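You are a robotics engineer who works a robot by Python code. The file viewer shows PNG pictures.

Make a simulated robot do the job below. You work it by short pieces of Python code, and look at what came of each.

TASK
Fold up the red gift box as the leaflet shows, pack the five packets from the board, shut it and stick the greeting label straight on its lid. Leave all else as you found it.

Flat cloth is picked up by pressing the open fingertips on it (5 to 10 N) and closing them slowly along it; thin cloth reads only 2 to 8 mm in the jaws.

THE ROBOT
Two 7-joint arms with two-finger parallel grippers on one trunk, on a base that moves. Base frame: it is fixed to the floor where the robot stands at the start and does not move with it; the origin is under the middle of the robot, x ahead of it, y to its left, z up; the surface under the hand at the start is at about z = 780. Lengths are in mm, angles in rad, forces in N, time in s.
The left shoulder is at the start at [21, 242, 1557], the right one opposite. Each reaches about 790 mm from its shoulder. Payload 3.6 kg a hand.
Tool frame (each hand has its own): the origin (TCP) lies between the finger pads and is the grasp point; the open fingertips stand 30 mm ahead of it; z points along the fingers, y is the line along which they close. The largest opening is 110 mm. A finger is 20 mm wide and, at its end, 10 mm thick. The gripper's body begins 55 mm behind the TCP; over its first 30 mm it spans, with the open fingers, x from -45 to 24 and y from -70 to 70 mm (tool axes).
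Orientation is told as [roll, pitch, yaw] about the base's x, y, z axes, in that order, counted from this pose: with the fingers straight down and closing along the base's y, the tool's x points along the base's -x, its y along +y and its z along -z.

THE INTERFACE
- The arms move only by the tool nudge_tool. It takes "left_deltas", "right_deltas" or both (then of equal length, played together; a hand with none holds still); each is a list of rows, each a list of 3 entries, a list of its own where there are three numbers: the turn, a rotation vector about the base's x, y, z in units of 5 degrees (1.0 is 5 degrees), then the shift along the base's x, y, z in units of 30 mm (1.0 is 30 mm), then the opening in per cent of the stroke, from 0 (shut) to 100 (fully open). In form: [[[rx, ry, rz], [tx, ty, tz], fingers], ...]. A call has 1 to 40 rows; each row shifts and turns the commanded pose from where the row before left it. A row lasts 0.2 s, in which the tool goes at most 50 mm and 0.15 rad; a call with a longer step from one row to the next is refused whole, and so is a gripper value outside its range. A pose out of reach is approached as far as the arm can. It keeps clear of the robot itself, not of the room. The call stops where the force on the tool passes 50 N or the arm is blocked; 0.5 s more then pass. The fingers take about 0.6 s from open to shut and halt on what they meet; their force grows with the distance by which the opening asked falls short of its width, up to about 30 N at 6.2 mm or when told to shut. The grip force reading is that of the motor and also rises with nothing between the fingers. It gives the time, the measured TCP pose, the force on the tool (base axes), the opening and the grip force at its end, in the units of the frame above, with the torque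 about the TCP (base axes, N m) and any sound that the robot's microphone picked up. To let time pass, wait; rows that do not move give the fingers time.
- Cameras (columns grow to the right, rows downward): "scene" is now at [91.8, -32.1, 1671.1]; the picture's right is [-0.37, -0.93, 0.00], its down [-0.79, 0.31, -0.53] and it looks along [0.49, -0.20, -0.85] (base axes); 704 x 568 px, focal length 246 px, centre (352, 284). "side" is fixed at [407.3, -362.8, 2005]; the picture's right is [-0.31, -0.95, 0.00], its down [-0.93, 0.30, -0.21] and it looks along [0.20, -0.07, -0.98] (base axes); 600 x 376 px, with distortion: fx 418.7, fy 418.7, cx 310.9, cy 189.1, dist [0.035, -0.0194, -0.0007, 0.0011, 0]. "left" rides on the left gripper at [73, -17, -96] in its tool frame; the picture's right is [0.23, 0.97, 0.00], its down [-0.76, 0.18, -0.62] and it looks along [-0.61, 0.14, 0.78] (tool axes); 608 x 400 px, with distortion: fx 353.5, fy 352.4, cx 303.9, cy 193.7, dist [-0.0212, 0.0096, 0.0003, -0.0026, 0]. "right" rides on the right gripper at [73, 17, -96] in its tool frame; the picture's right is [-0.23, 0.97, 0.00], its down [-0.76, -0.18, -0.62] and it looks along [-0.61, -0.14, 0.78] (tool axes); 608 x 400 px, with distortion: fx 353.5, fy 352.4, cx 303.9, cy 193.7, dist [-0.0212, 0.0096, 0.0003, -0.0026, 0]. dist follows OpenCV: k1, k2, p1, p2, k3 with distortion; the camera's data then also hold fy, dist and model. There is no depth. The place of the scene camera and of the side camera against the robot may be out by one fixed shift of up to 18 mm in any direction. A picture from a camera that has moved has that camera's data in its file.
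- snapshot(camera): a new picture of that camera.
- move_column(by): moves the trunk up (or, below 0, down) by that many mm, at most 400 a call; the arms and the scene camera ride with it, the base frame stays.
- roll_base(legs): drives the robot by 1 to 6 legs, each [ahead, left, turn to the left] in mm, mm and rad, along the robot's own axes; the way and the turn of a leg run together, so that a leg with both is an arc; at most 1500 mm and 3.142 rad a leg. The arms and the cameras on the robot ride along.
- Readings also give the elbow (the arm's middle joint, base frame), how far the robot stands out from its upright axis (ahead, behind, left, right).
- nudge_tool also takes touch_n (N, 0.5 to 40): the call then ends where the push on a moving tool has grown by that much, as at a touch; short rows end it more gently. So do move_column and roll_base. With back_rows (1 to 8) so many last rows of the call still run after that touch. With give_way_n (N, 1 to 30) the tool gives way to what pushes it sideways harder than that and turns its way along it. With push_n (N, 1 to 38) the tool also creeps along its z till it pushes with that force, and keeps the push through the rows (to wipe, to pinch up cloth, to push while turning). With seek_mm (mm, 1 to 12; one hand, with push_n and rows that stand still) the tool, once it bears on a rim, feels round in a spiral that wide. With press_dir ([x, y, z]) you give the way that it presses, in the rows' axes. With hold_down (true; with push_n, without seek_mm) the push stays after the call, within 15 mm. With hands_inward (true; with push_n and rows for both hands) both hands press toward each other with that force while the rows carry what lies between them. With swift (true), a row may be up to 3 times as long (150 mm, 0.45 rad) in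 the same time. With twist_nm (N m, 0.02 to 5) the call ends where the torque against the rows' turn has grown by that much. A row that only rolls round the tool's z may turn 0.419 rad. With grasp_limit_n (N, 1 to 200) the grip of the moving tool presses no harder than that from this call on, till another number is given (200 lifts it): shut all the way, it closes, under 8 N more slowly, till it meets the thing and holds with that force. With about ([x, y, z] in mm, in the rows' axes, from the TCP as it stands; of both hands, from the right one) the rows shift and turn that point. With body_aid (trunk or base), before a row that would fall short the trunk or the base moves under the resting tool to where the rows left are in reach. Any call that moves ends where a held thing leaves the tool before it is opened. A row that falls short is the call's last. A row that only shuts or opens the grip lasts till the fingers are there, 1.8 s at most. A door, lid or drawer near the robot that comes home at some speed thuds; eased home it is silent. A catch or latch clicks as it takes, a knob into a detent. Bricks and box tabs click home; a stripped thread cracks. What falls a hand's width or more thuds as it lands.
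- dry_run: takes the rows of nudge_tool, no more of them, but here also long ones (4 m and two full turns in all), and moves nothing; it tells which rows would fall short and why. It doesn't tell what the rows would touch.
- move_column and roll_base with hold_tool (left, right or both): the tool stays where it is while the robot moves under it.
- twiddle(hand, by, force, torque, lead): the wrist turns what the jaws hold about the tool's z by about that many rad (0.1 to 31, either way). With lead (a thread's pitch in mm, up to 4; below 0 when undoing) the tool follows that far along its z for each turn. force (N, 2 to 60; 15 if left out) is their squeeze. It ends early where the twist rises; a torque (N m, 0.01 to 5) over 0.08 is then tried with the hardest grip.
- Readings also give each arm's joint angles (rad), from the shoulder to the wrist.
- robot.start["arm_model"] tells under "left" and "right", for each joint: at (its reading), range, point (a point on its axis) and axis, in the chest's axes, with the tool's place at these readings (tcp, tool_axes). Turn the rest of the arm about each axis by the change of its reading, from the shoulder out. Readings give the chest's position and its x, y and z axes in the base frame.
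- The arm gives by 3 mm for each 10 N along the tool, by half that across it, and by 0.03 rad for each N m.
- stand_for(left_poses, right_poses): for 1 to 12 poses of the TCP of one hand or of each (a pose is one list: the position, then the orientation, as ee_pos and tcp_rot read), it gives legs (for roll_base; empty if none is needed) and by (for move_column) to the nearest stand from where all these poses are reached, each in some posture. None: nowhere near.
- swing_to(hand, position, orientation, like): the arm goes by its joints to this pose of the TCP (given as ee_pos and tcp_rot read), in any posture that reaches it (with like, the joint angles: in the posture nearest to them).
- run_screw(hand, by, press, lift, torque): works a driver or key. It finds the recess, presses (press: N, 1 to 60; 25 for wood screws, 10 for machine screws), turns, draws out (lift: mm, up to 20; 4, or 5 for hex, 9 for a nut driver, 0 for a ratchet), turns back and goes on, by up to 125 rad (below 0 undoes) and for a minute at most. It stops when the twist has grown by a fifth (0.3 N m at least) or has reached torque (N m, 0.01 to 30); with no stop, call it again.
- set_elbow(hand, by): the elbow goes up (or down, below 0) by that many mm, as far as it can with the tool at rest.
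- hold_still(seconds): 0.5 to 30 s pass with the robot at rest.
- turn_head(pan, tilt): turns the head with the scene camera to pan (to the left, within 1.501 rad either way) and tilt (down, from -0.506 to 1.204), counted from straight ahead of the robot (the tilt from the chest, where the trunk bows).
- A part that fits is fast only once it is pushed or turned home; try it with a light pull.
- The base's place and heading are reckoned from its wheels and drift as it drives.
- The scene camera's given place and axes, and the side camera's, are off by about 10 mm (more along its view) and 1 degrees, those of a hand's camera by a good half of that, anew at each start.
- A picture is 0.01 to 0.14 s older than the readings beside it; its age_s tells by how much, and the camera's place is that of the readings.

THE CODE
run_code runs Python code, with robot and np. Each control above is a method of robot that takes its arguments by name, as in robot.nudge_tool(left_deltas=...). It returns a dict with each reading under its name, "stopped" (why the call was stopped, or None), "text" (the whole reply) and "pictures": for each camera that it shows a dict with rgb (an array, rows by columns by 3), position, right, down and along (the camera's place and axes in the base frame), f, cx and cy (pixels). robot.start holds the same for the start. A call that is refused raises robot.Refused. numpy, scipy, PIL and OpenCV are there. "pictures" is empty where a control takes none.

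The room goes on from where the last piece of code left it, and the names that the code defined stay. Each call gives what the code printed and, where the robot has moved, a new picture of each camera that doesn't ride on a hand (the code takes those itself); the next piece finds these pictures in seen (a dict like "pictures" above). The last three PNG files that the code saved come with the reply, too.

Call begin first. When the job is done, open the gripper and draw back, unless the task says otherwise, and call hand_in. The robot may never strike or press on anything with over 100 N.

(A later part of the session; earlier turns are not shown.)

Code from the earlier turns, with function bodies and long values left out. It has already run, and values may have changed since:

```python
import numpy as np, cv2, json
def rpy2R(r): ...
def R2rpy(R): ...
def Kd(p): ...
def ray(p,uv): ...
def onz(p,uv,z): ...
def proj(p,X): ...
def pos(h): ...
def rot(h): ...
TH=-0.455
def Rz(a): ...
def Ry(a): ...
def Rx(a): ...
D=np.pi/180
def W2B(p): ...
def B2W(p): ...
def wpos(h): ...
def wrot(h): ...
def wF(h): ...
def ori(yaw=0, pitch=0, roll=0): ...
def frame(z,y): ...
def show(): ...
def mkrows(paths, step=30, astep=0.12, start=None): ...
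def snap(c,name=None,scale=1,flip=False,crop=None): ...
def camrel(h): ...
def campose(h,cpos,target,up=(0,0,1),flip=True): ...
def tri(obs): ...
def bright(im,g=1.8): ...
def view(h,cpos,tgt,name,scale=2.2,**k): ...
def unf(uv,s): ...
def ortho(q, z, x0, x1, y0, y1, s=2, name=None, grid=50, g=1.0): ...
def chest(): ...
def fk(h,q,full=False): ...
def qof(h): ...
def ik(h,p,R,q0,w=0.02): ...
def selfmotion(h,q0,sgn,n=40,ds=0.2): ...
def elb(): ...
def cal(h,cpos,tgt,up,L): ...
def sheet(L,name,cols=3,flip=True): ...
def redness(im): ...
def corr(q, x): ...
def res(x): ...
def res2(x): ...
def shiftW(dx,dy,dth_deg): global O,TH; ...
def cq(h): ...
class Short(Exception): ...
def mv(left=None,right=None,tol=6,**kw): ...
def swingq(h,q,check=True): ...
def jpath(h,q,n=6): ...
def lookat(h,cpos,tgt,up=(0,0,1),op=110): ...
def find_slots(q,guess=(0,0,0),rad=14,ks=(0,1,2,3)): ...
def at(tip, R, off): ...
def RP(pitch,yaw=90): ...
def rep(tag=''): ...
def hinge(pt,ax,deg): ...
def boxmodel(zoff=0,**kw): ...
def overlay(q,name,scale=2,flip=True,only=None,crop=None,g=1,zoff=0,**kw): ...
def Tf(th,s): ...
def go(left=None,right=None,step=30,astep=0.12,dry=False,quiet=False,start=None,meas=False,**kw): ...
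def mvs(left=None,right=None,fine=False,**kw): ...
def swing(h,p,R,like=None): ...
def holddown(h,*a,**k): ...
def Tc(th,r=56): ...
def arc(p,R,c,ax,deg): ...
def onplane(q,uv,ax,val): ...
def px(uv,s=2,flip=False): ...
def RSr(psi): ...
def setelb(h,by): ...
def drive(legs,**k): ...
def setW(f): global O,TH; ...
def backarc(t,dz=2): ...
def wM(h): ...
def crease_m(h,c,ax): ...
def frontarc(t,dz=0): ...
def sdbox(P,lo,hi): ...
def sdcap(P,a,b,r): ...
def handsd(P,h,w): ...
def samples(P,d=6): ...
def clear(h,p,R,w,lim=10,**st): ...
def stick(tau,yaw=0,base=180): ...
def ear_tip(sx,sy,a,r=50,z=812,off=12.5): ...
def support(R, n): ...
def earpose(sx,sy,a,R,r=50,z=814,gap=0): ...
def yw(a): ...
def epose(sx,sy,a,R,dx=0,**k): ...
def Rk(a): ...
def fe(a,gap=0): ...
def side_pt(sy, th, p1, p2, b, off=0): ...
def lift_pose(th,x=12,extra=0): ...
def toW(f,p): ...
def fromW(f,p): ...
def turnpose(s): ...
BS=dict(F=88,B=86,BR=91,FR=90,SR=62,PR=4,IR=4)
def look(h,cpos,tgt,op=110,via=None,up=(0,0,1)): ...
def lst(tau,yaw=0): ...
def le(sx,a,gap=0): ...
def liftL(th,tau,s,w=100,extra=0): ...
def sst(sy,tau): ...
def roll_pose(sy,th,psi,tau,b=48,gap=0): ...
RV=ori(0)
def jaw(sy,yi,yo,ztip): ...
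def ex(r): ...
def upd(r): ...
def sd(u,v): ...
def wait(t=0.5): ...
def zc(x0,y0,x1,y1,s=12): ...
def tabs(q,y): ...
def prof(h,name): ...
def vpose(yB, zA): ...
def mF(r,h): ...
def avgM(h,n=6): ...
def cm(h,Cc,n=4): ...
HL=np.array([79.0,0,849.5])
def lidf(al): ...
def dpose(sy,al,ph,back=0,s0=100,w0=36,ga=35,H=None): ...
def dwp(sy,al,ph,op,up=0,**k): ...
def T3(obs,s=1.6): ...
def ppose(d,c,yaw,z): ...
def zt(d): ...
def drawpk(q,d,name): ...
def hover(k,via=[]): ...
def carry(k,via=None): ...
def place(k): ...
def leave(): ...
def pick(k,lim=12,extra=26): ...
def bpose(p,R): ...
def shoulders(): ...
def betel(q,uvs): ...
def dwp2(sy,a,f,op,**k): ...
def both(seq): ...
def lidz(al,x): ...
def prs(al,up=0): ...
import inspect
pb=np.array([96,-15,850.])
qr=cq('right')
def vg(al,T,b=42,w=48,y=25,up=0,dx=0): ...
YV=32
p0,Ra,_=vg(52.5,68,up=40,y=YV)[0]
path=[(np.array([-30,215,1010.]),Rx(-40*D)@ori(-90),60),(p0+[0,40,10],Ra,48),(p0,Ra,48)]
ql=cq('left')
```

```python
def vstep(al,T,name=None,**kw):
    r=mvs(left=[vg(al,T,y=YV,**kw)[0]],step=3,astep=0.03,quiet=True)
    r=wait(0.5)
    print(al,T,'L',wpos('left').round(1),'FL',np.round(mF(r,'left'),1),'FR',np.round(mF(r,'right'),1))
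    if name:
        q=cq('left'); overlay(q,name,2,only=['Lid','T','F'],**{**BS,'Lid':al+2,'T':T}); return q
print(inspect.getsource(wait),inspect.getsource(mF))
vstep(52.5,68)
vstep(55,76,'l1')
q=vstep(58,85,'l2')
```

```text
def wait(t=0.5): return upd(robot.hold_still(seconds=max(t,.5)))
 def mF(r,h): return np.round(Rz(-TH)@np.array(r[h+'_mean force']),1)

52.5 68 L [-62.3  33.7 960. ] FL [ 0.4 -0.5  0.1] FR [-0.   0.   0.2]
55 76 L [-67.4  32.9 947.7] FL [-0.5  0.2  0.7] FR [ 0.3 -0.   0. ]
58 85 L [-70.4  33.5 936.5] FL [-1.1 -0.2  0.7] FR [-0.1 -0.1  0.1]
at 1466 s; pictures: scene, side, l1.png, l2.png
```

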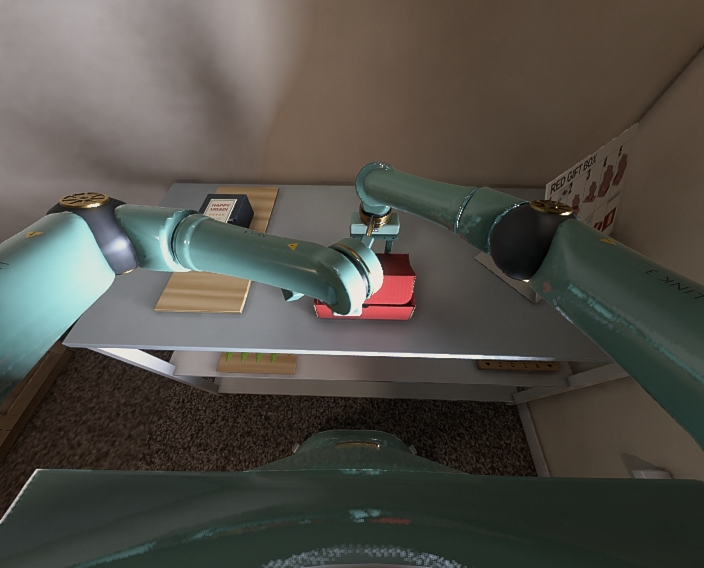

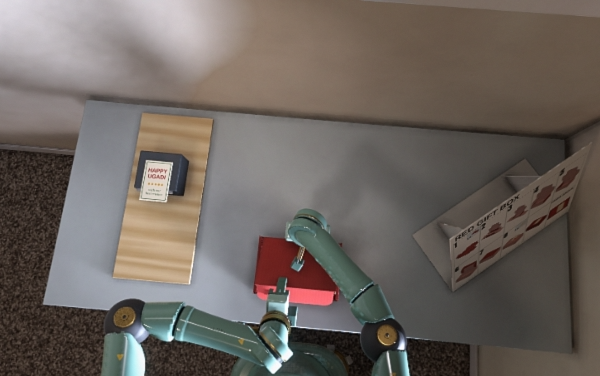

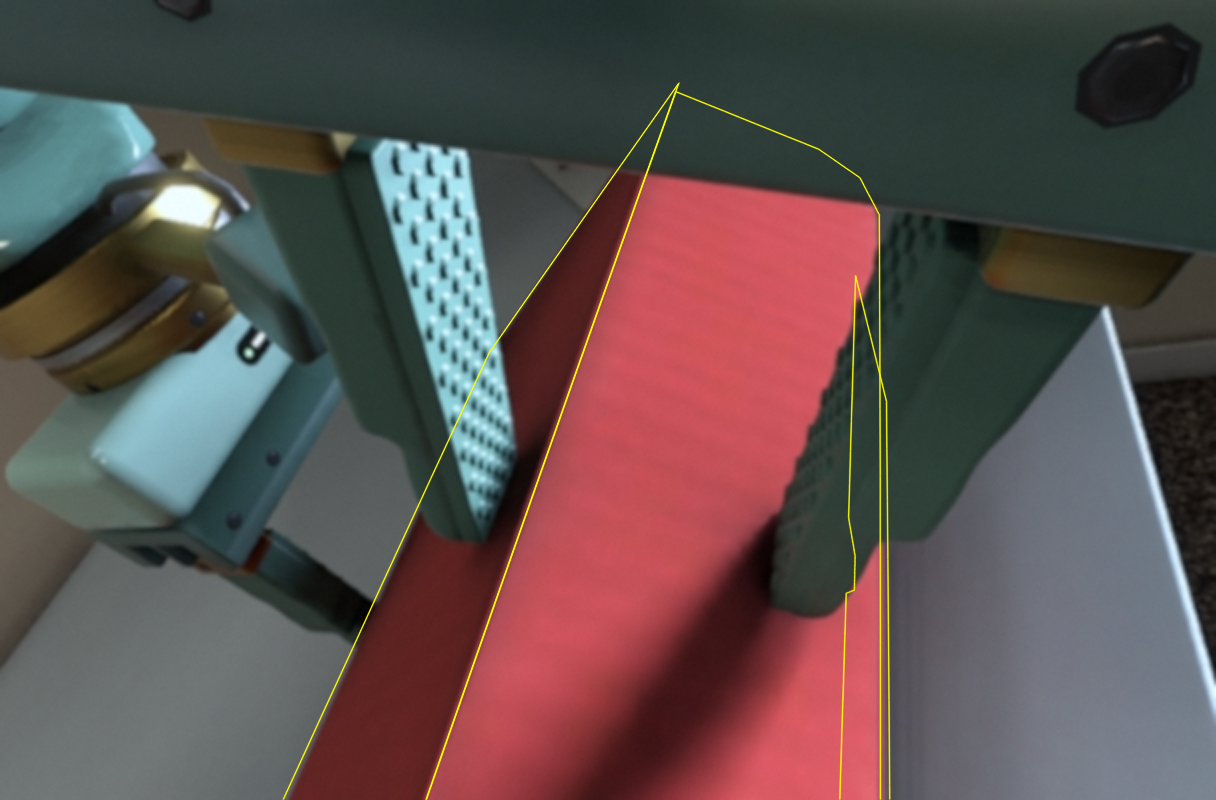

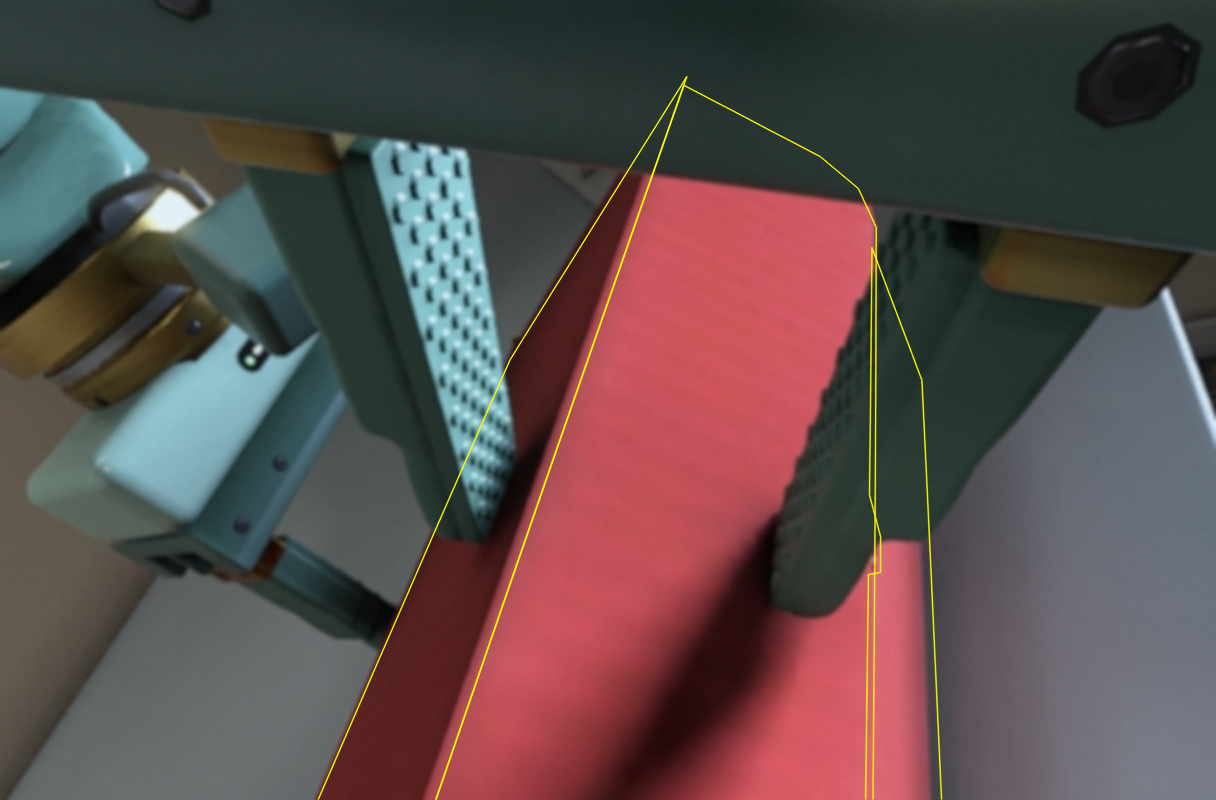

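```python
vstep(60,94,'l1')
q=vstep(62,102,'l2')
overlay(q,'l3',2,only=['no'])
```

```text
60 94 L [-67.8  34.  928.7] FL [-1.5 -0.6  1.3] FR [ 0.3 -0.   0.1]
62 102 L [-64.7  34.  919.4] FL [-2.8 -0.4  2.3] FR [ 1.1 -0.2 -0.3]
at 1470 s; pictures: scene, side, l1.png, l2.png, l3.png
```

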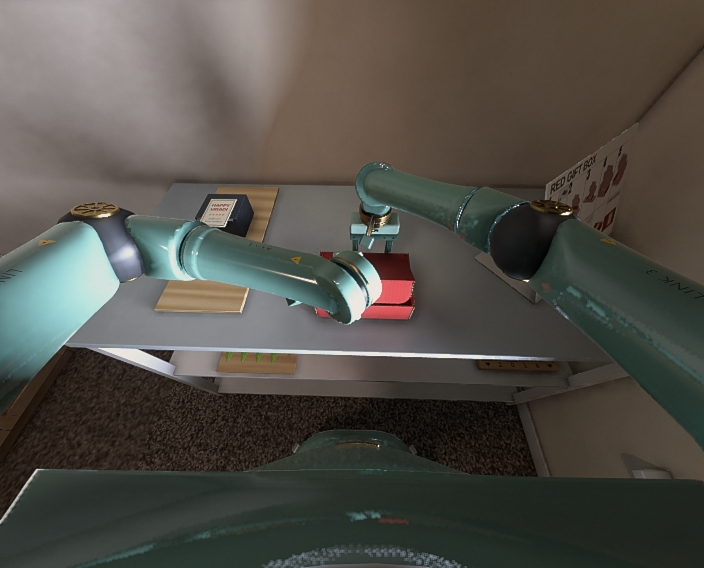

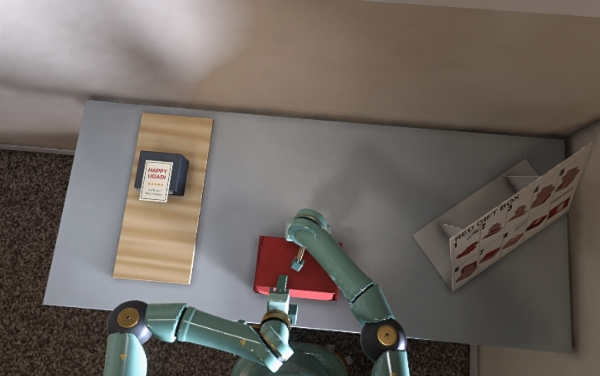

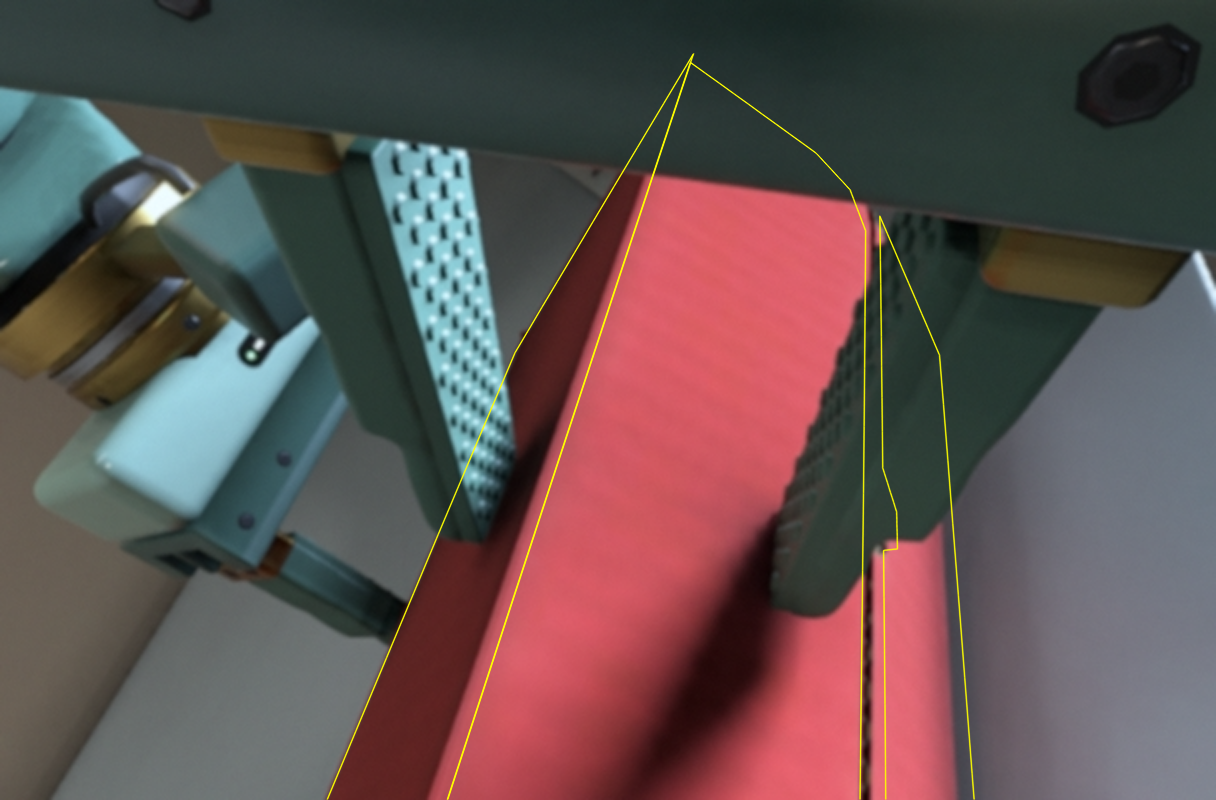

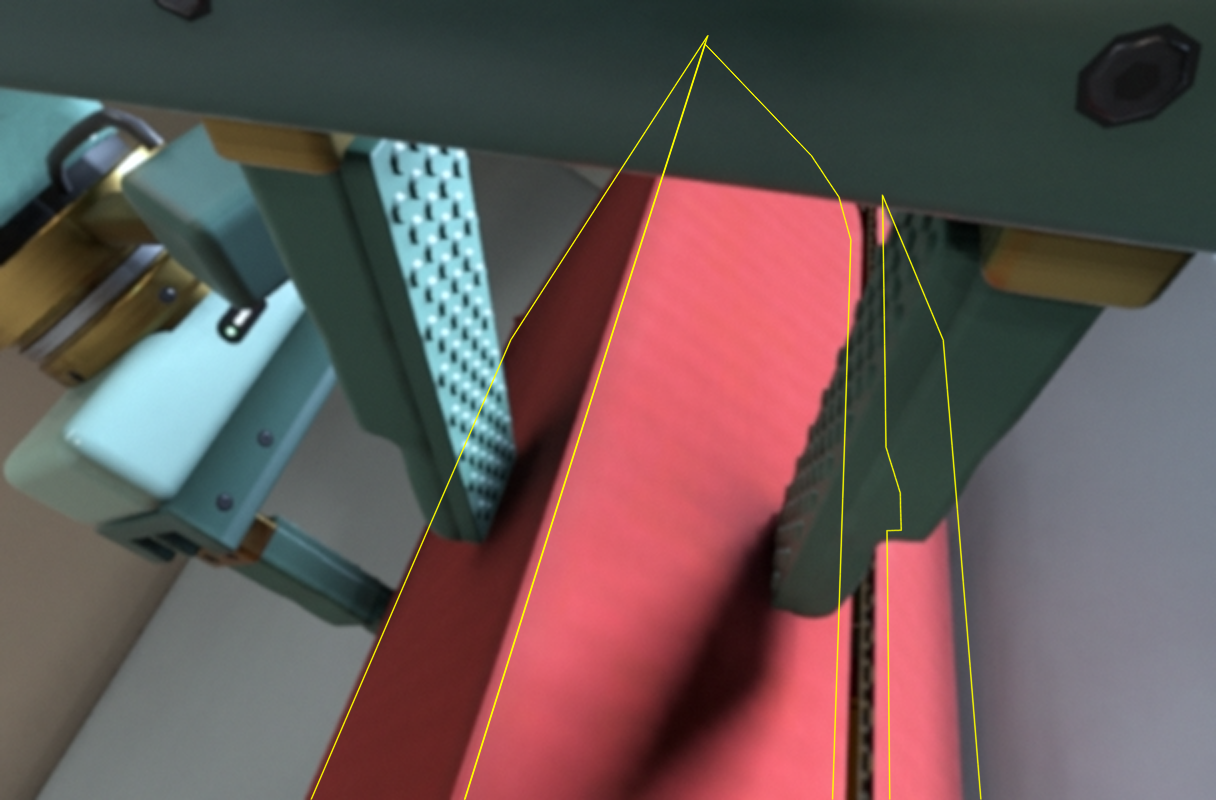

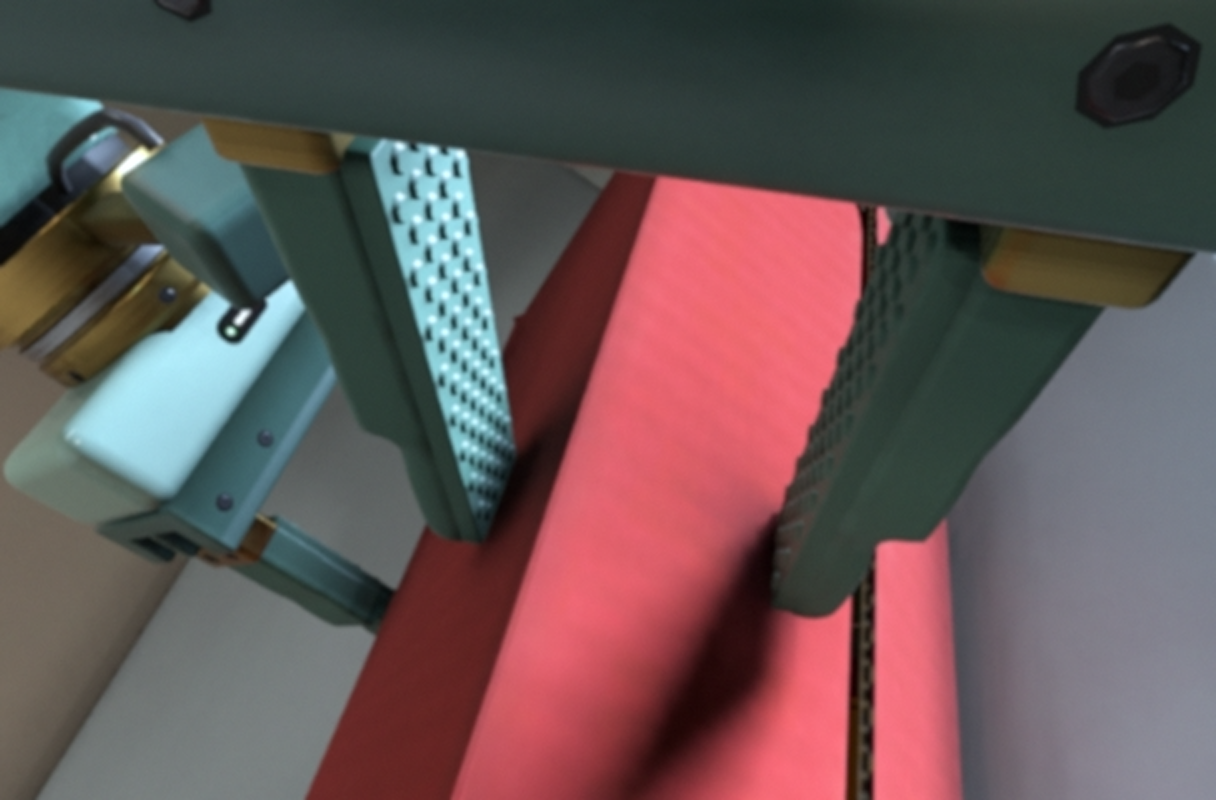

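```python
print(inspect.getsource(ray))
def xzray(q,uv,s=2):
    d=np.ravel(ray(q,px(uv,s,True))); d=Rz(-TH)@d; c=B2W(q['position']); return c,d
def xatz(q,uv,z,s=2):
    c,d=xzray(q,uv,s); return (c+d*(z-c[2])/d[2]).round(1)
print('wall outer top',xatz(q,(875,700),849.5),xatz(q,(874,790),849.5),xatz(q,(877,225),849.5))
print('wall inner top',xatz(q,(861,700),849.5),xatz(q,(859,790),849.5))
print('wall bottom',xatz(q,(955,700),780.5),xatz(q,(960,790),780.5))
print('hinge',xatz(q,(350,700),851),xatz(q,(560,240),851))
for z in(855,860,865): print('tip',z,xatz(q,(849,700),z),xatz(q,(847,790),z),xatz(q,(860,240),z))
for z in(918,921,924): print('crease',z,xatz(q,(484,700),z),xatz(q,(640,220),z))
overlay(q,'l3',6,only=['no'],crop=(130,0,230,130),g=1.2);
```

```text
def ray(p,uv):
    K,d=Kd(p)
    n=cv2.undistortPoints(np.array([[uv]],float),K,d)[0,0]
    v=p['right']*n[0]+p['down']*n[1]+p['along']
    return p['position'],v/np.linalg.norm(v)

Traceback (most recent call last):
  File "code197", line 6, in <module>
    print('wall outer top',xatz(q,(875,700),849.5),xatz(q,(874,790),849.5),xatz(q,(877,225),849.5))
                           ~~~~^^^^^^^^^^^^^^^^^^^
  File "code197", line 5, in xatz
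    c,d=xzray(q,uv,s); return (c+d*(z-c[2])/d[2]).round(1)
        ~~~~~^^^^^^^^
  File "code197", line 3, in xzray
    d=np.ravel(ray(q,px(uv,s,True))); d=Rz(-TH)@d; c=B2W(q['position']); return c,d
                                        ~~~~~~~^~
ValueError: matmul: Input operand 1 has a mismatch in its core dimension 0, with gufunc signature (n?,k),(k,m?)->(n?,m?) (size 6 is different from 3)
at 1470 s; pictures: none, as the robot has not moved
```

```python
def xzray(q,uv,s=2):
    c,d=ray(q,px(uv,s,True)); return B2W(c),Rz(-TH)@d
print('wall outer top',xatz(q,(875,700),849.5),xatz(q,(874,790),849.5),xatz(q,(877,225),849.5))
print('wall inner top',xatz(q,(861,700),849.5),xatz(q,(859,790),849.5))
print('wall bottom',xatz(q,(955,700),780.5),xatz(q,(960,790),780.5))
print('hinge',xatz(q,(350,700),851),xatz(q,(560,240),851))
for z in(855,860,865): print('tip',z,xatz(q,(849,700),z),xatz(q,(847,790),z),xatz(q,(860,240),z))
for z in(918,921,924): print('crease',z,xatz(q,(484,700),z),xatz(q,(640,220),z))
overlay(q,'l3',6,only=['no'],crop=(130,0,230,130),g=1.2);
```

```text
wall outer top [-74.5  46.2 849.5] [-74.3  61.4 849.5] [-75.2 -95.9 849.5]
wall inner top [-72.   46.3 849.5] [-71.8  61.6 849.5]
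wall bottom [-72.5  20.8 780.5] [-72.3  42.6 780.5]
hinge [ 79.5  51.5 851. ] [  73.1 -167.3  851. ]
tip 855 [-71.7  48.3 855. ] [-71.8  63.1 855. ] [-72.2 -83.6 855. ]
tip 860 [-73.6  50.1 860. ] [-73.6  64.3 860. ] [-73.9 -76.6 860. ]
tip 865 [-75.4  51.9 865. ] [-75.4  65.5 865. ] [-75.7 -69.6 865. ]
crease 918 [-49.   72.3 918. ] [-48.7 -27.1 918. ]
crease 921 [-52.2  73.3 921. ] [-51.9 -21.4 921. ]
crease 924 [-55.5  74.3 924. ] [-55.2 -15.7 924. ]
at 1470 s; pictures: l3.png
```

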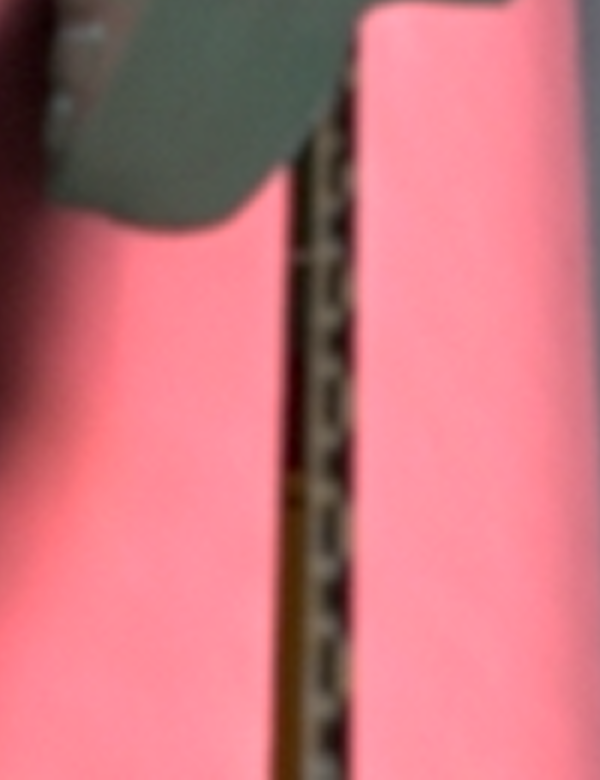

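```python
q=vstep(63,106,'l2')
overlay(q,'l3',6,only=['no'],crop=(130,0,230,130),g=1.2);
overlay(q,'l1',2,only=['no']);
```

```text
63 106 L [-62.4  34.6 917.2] FL [-3.  -1.4  2.2] FR [1.6 0.1 0.2]
at 1472 s; pictures: scene, side, l2.png, l3.png, l1.png
```

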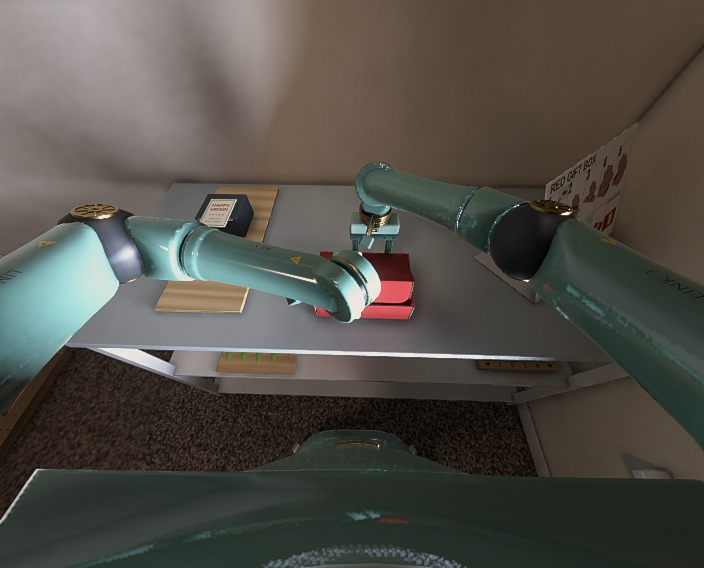

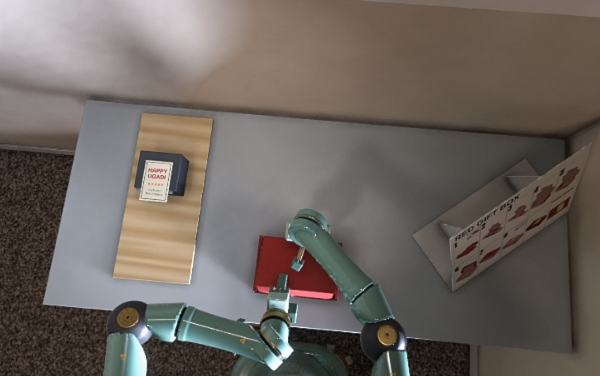

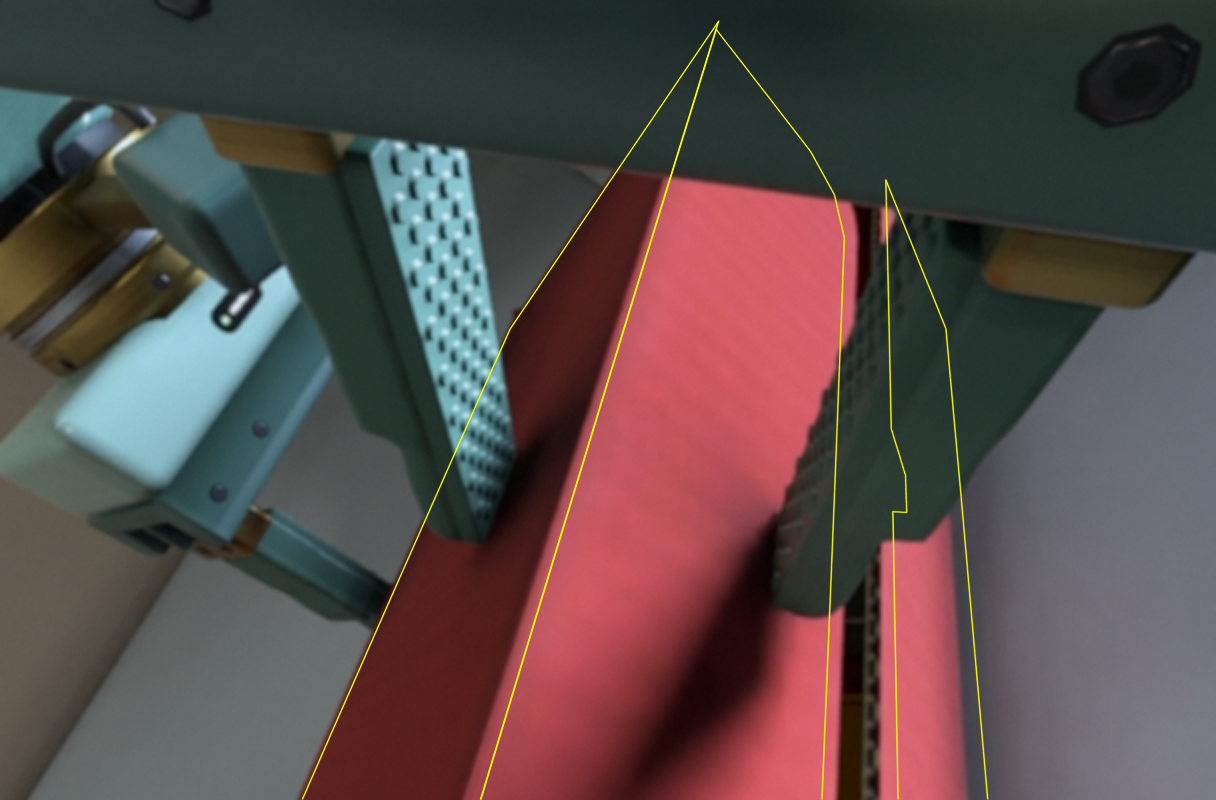

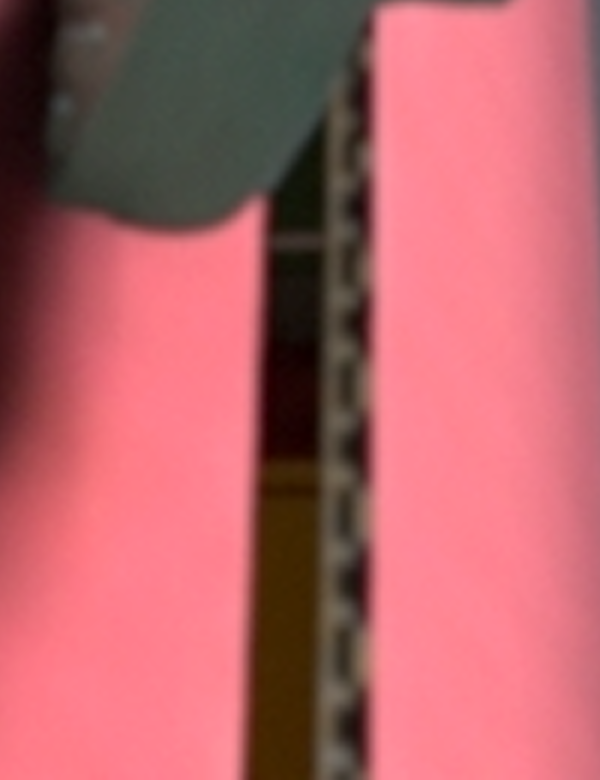

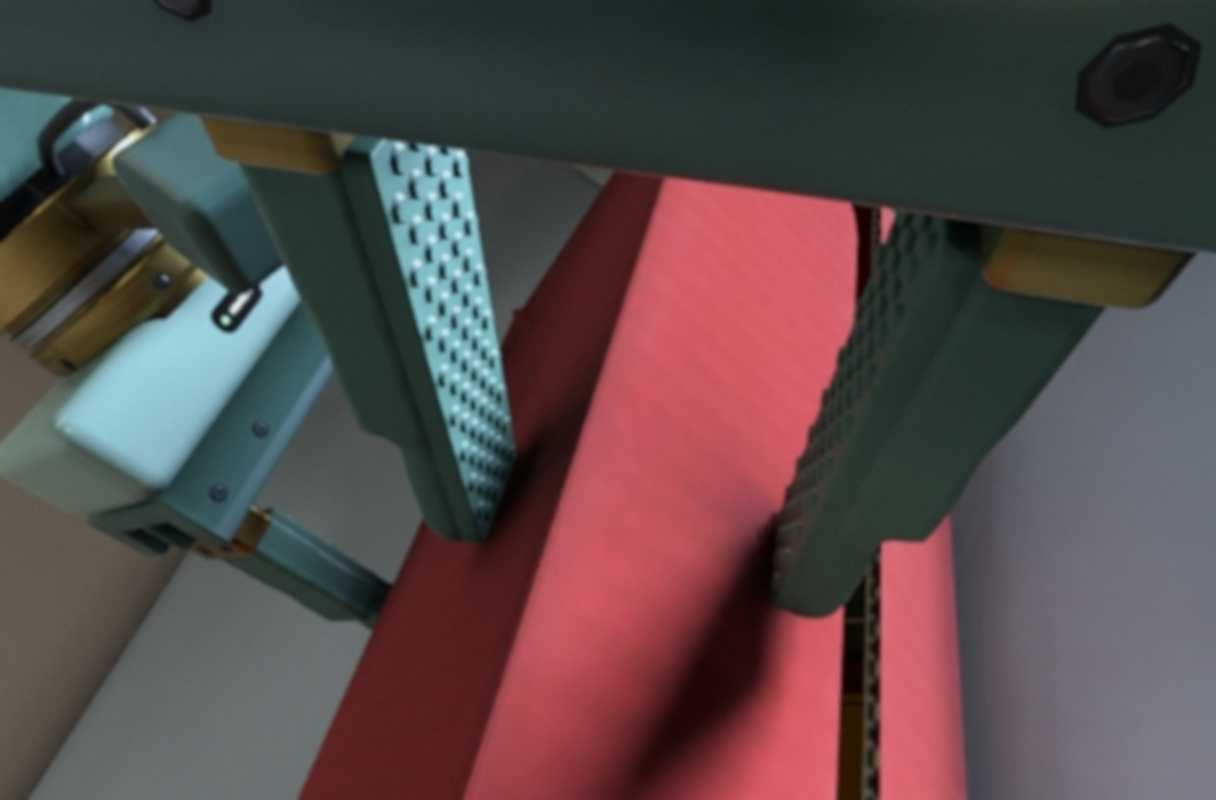

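```python
q=vstep(65,106.5)
overlay(q if q else cq('left'),'l1',2,only=['no']);
if wF('left')[2]<5:
    vstep(67,106.5)
    overlay(cq('left'),'l2',2,only=['no']);
```

```text
65 106.5 L [-64.2  35.7 911.5] FL [-2.7  0.2  1.8] FR [ 1.7 -0.5  0.4]
67 106.5 L [-65.   33.8 907.7] FL [-3.   2.   1.8] FR [ 1.6 -0.9  0.2]
at 1476 s; pictures: scene, side, l1.png, l2.png
```

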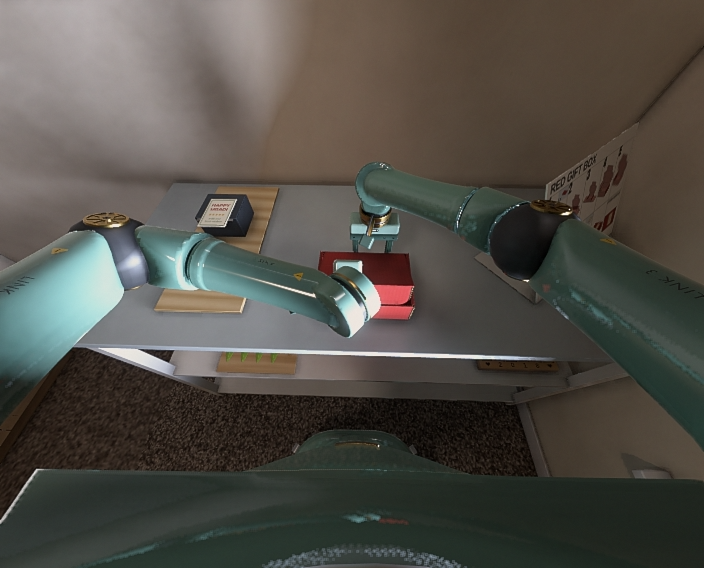

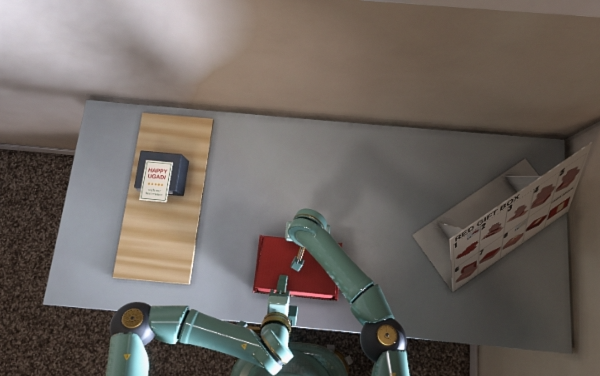

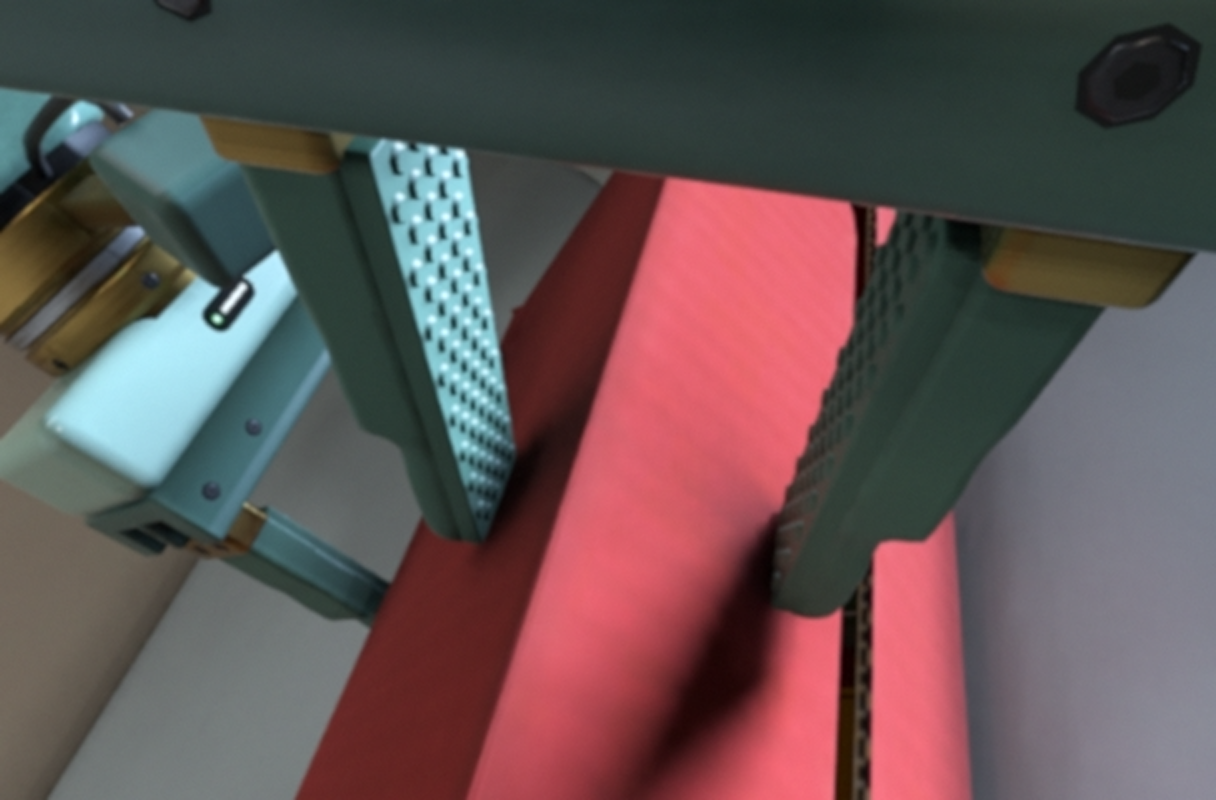

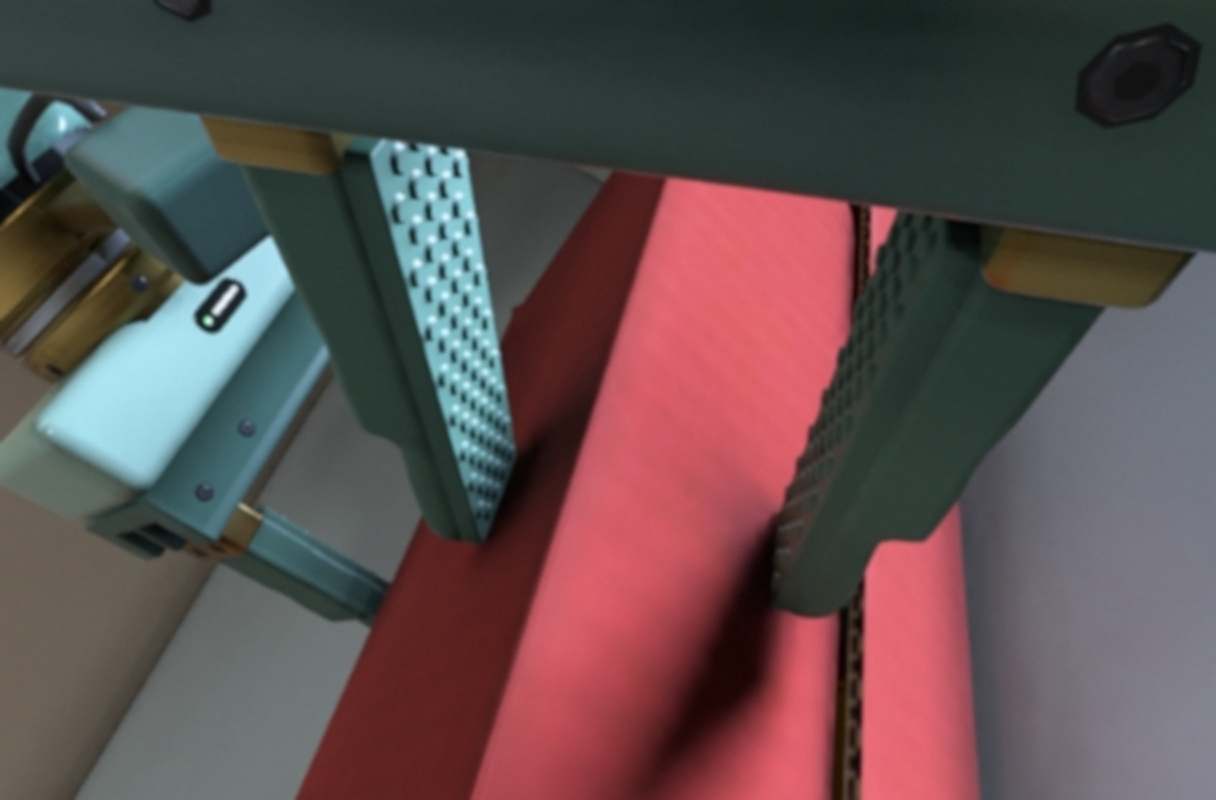

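```python
vstep(68.5,106)
if wF('left')[2]<5:
    vstep(70.5,105)
overlay(cq('left'),'l2',2,only=['no']);
qs=cq('scene'); overlay(qs,'s',6,flip=False,only=['no'],crop=(290,230,440,340));
```

```text
68.5 106 L [-67.1  33.7 902.1] FL [-1.3 -0.6  1.2] FR [ 1.7  0.2 -0.1]
70.5 105 L [-70.4  34.1 897. ] FL [0.7 0.6 2. ] FR [ 1.4 -0.3  0.5]
at 1479 s; pictures: scene, side, l2.png, s.png
```

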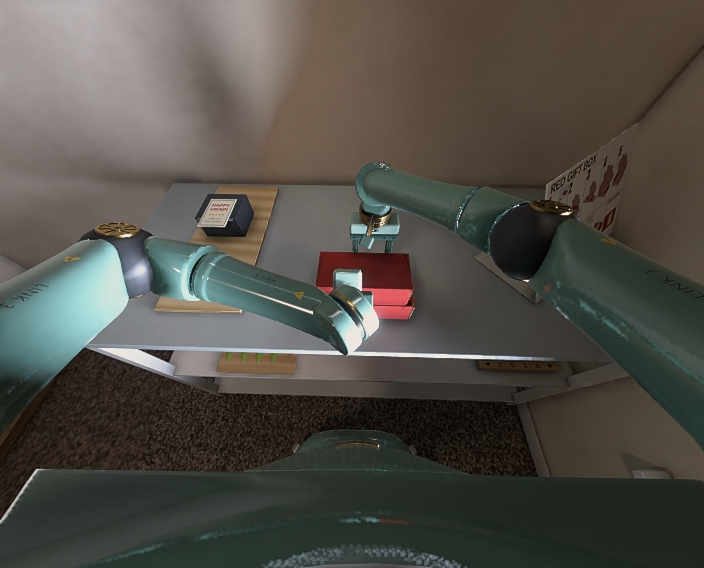

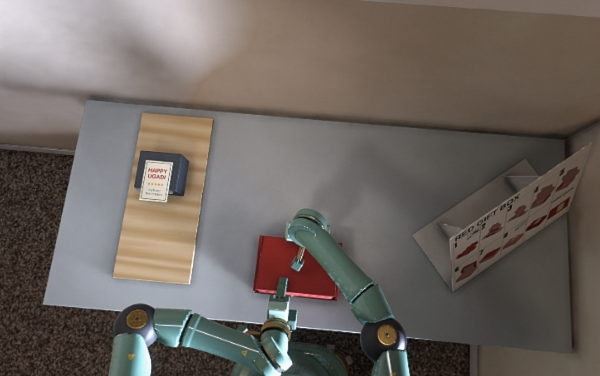

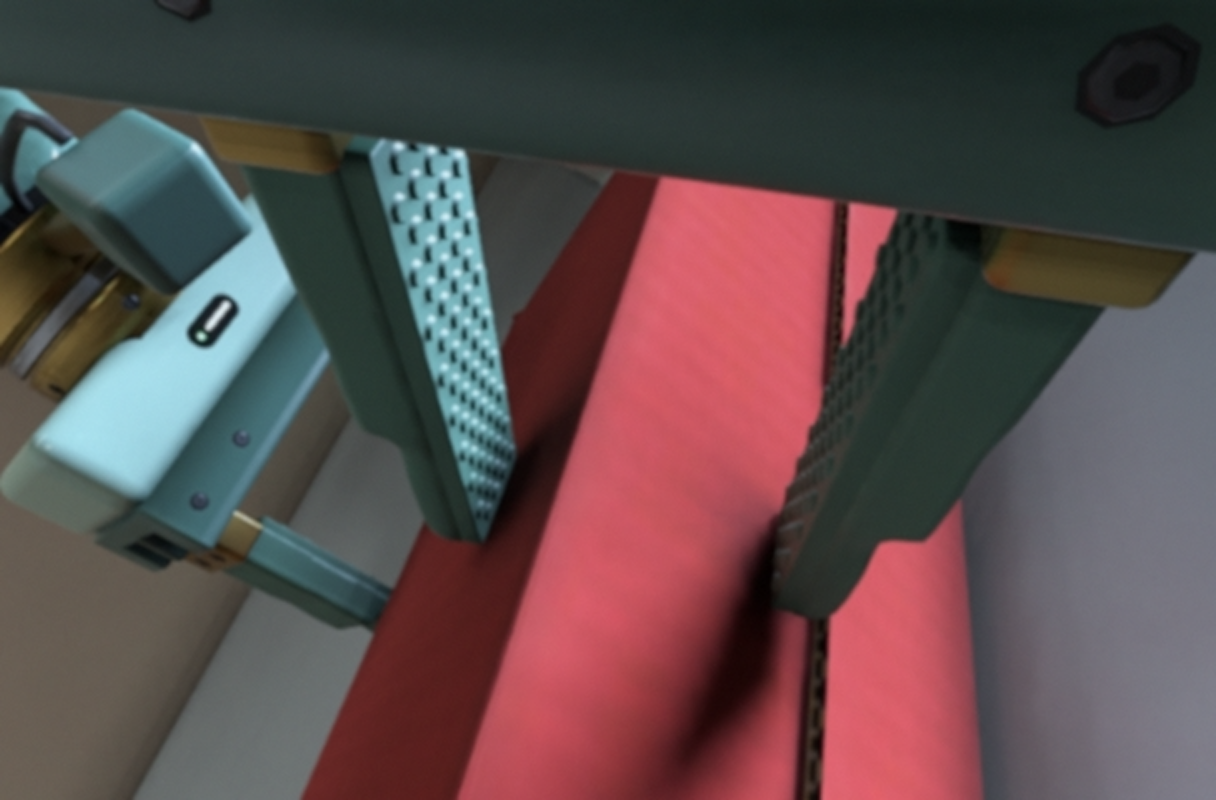

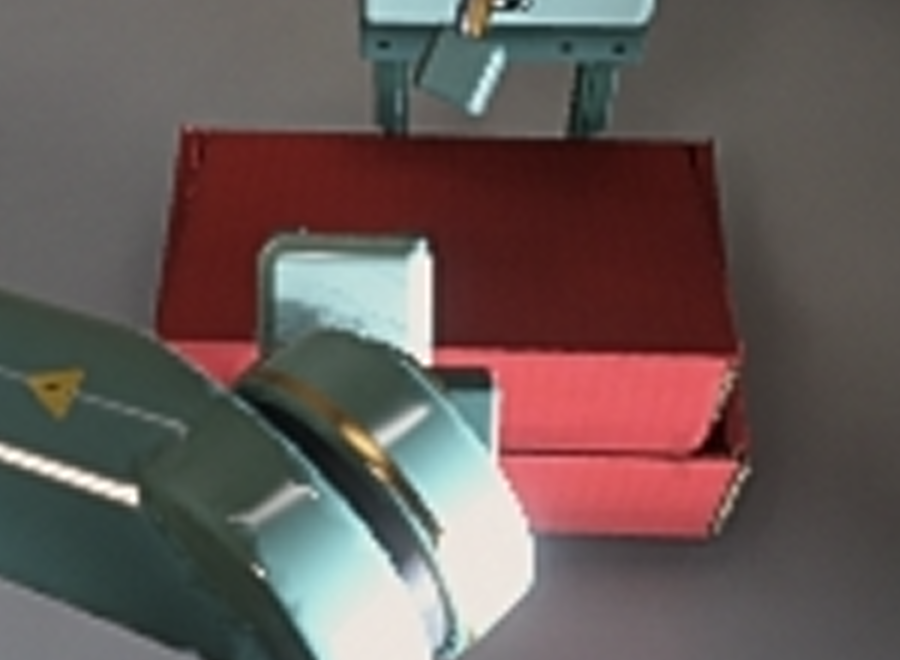

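```python
(p,R,w),a,_,B=vg(70.5,105,y=YV)
Aup=p+R@np.array([0,24,30.]); print(a,Aup)
def upf(al,pitch,a=a,dx=0,up=0):
    u,n=lidf(al); A=HL+(151-a)*u-1.25*n+[dx,YV,up]
    R=Ry(pitch*D)@ori(-90); return (at(A,R,[0,24,30]),R,48)
print(upf(70.5,-42)[0],p)
mvs(left=[upf(70.7,-35),upf(71,-27),upf(71.5,-19),upf(72,-10)],step=4,astep=0.04,quiet=True)
for al in(74,77,80):
    r=mvs(left=[upf(al,-10)],step=3,quiet=True);r=wait(.5);print(al,wpos('left').round(1),mF(r,'left'),mF(r,'right'))
    if mF(r,'left')[2]>6: break
overlay(cq('left'),'l2',2,only=['no']);
qs=cq('scene'); overlay(qs,'s',6,flip=False,only=['no'],crop=(290,230,440,340));
```

```text
32.64162192070785 [-32.2  32.  890.2]
[-70.1  32.  896.4] [-70.1  32.  896.5]
74 [-62.   33.3 909.9] [-0.7 -0.1  2.6] [ 0.5 -0.  -0.4]
77 [-64.9  34.4 903.8] [-0.3  0.1  1.9] [0.2 0.1 0.1]
80 [-65.7  35.2 896.7] [ 0.9 -0.6  1.9] [ 0.4 -0.3 -0.1]
at 1489 s; pictures: scene, side, l2.png, s.png
```

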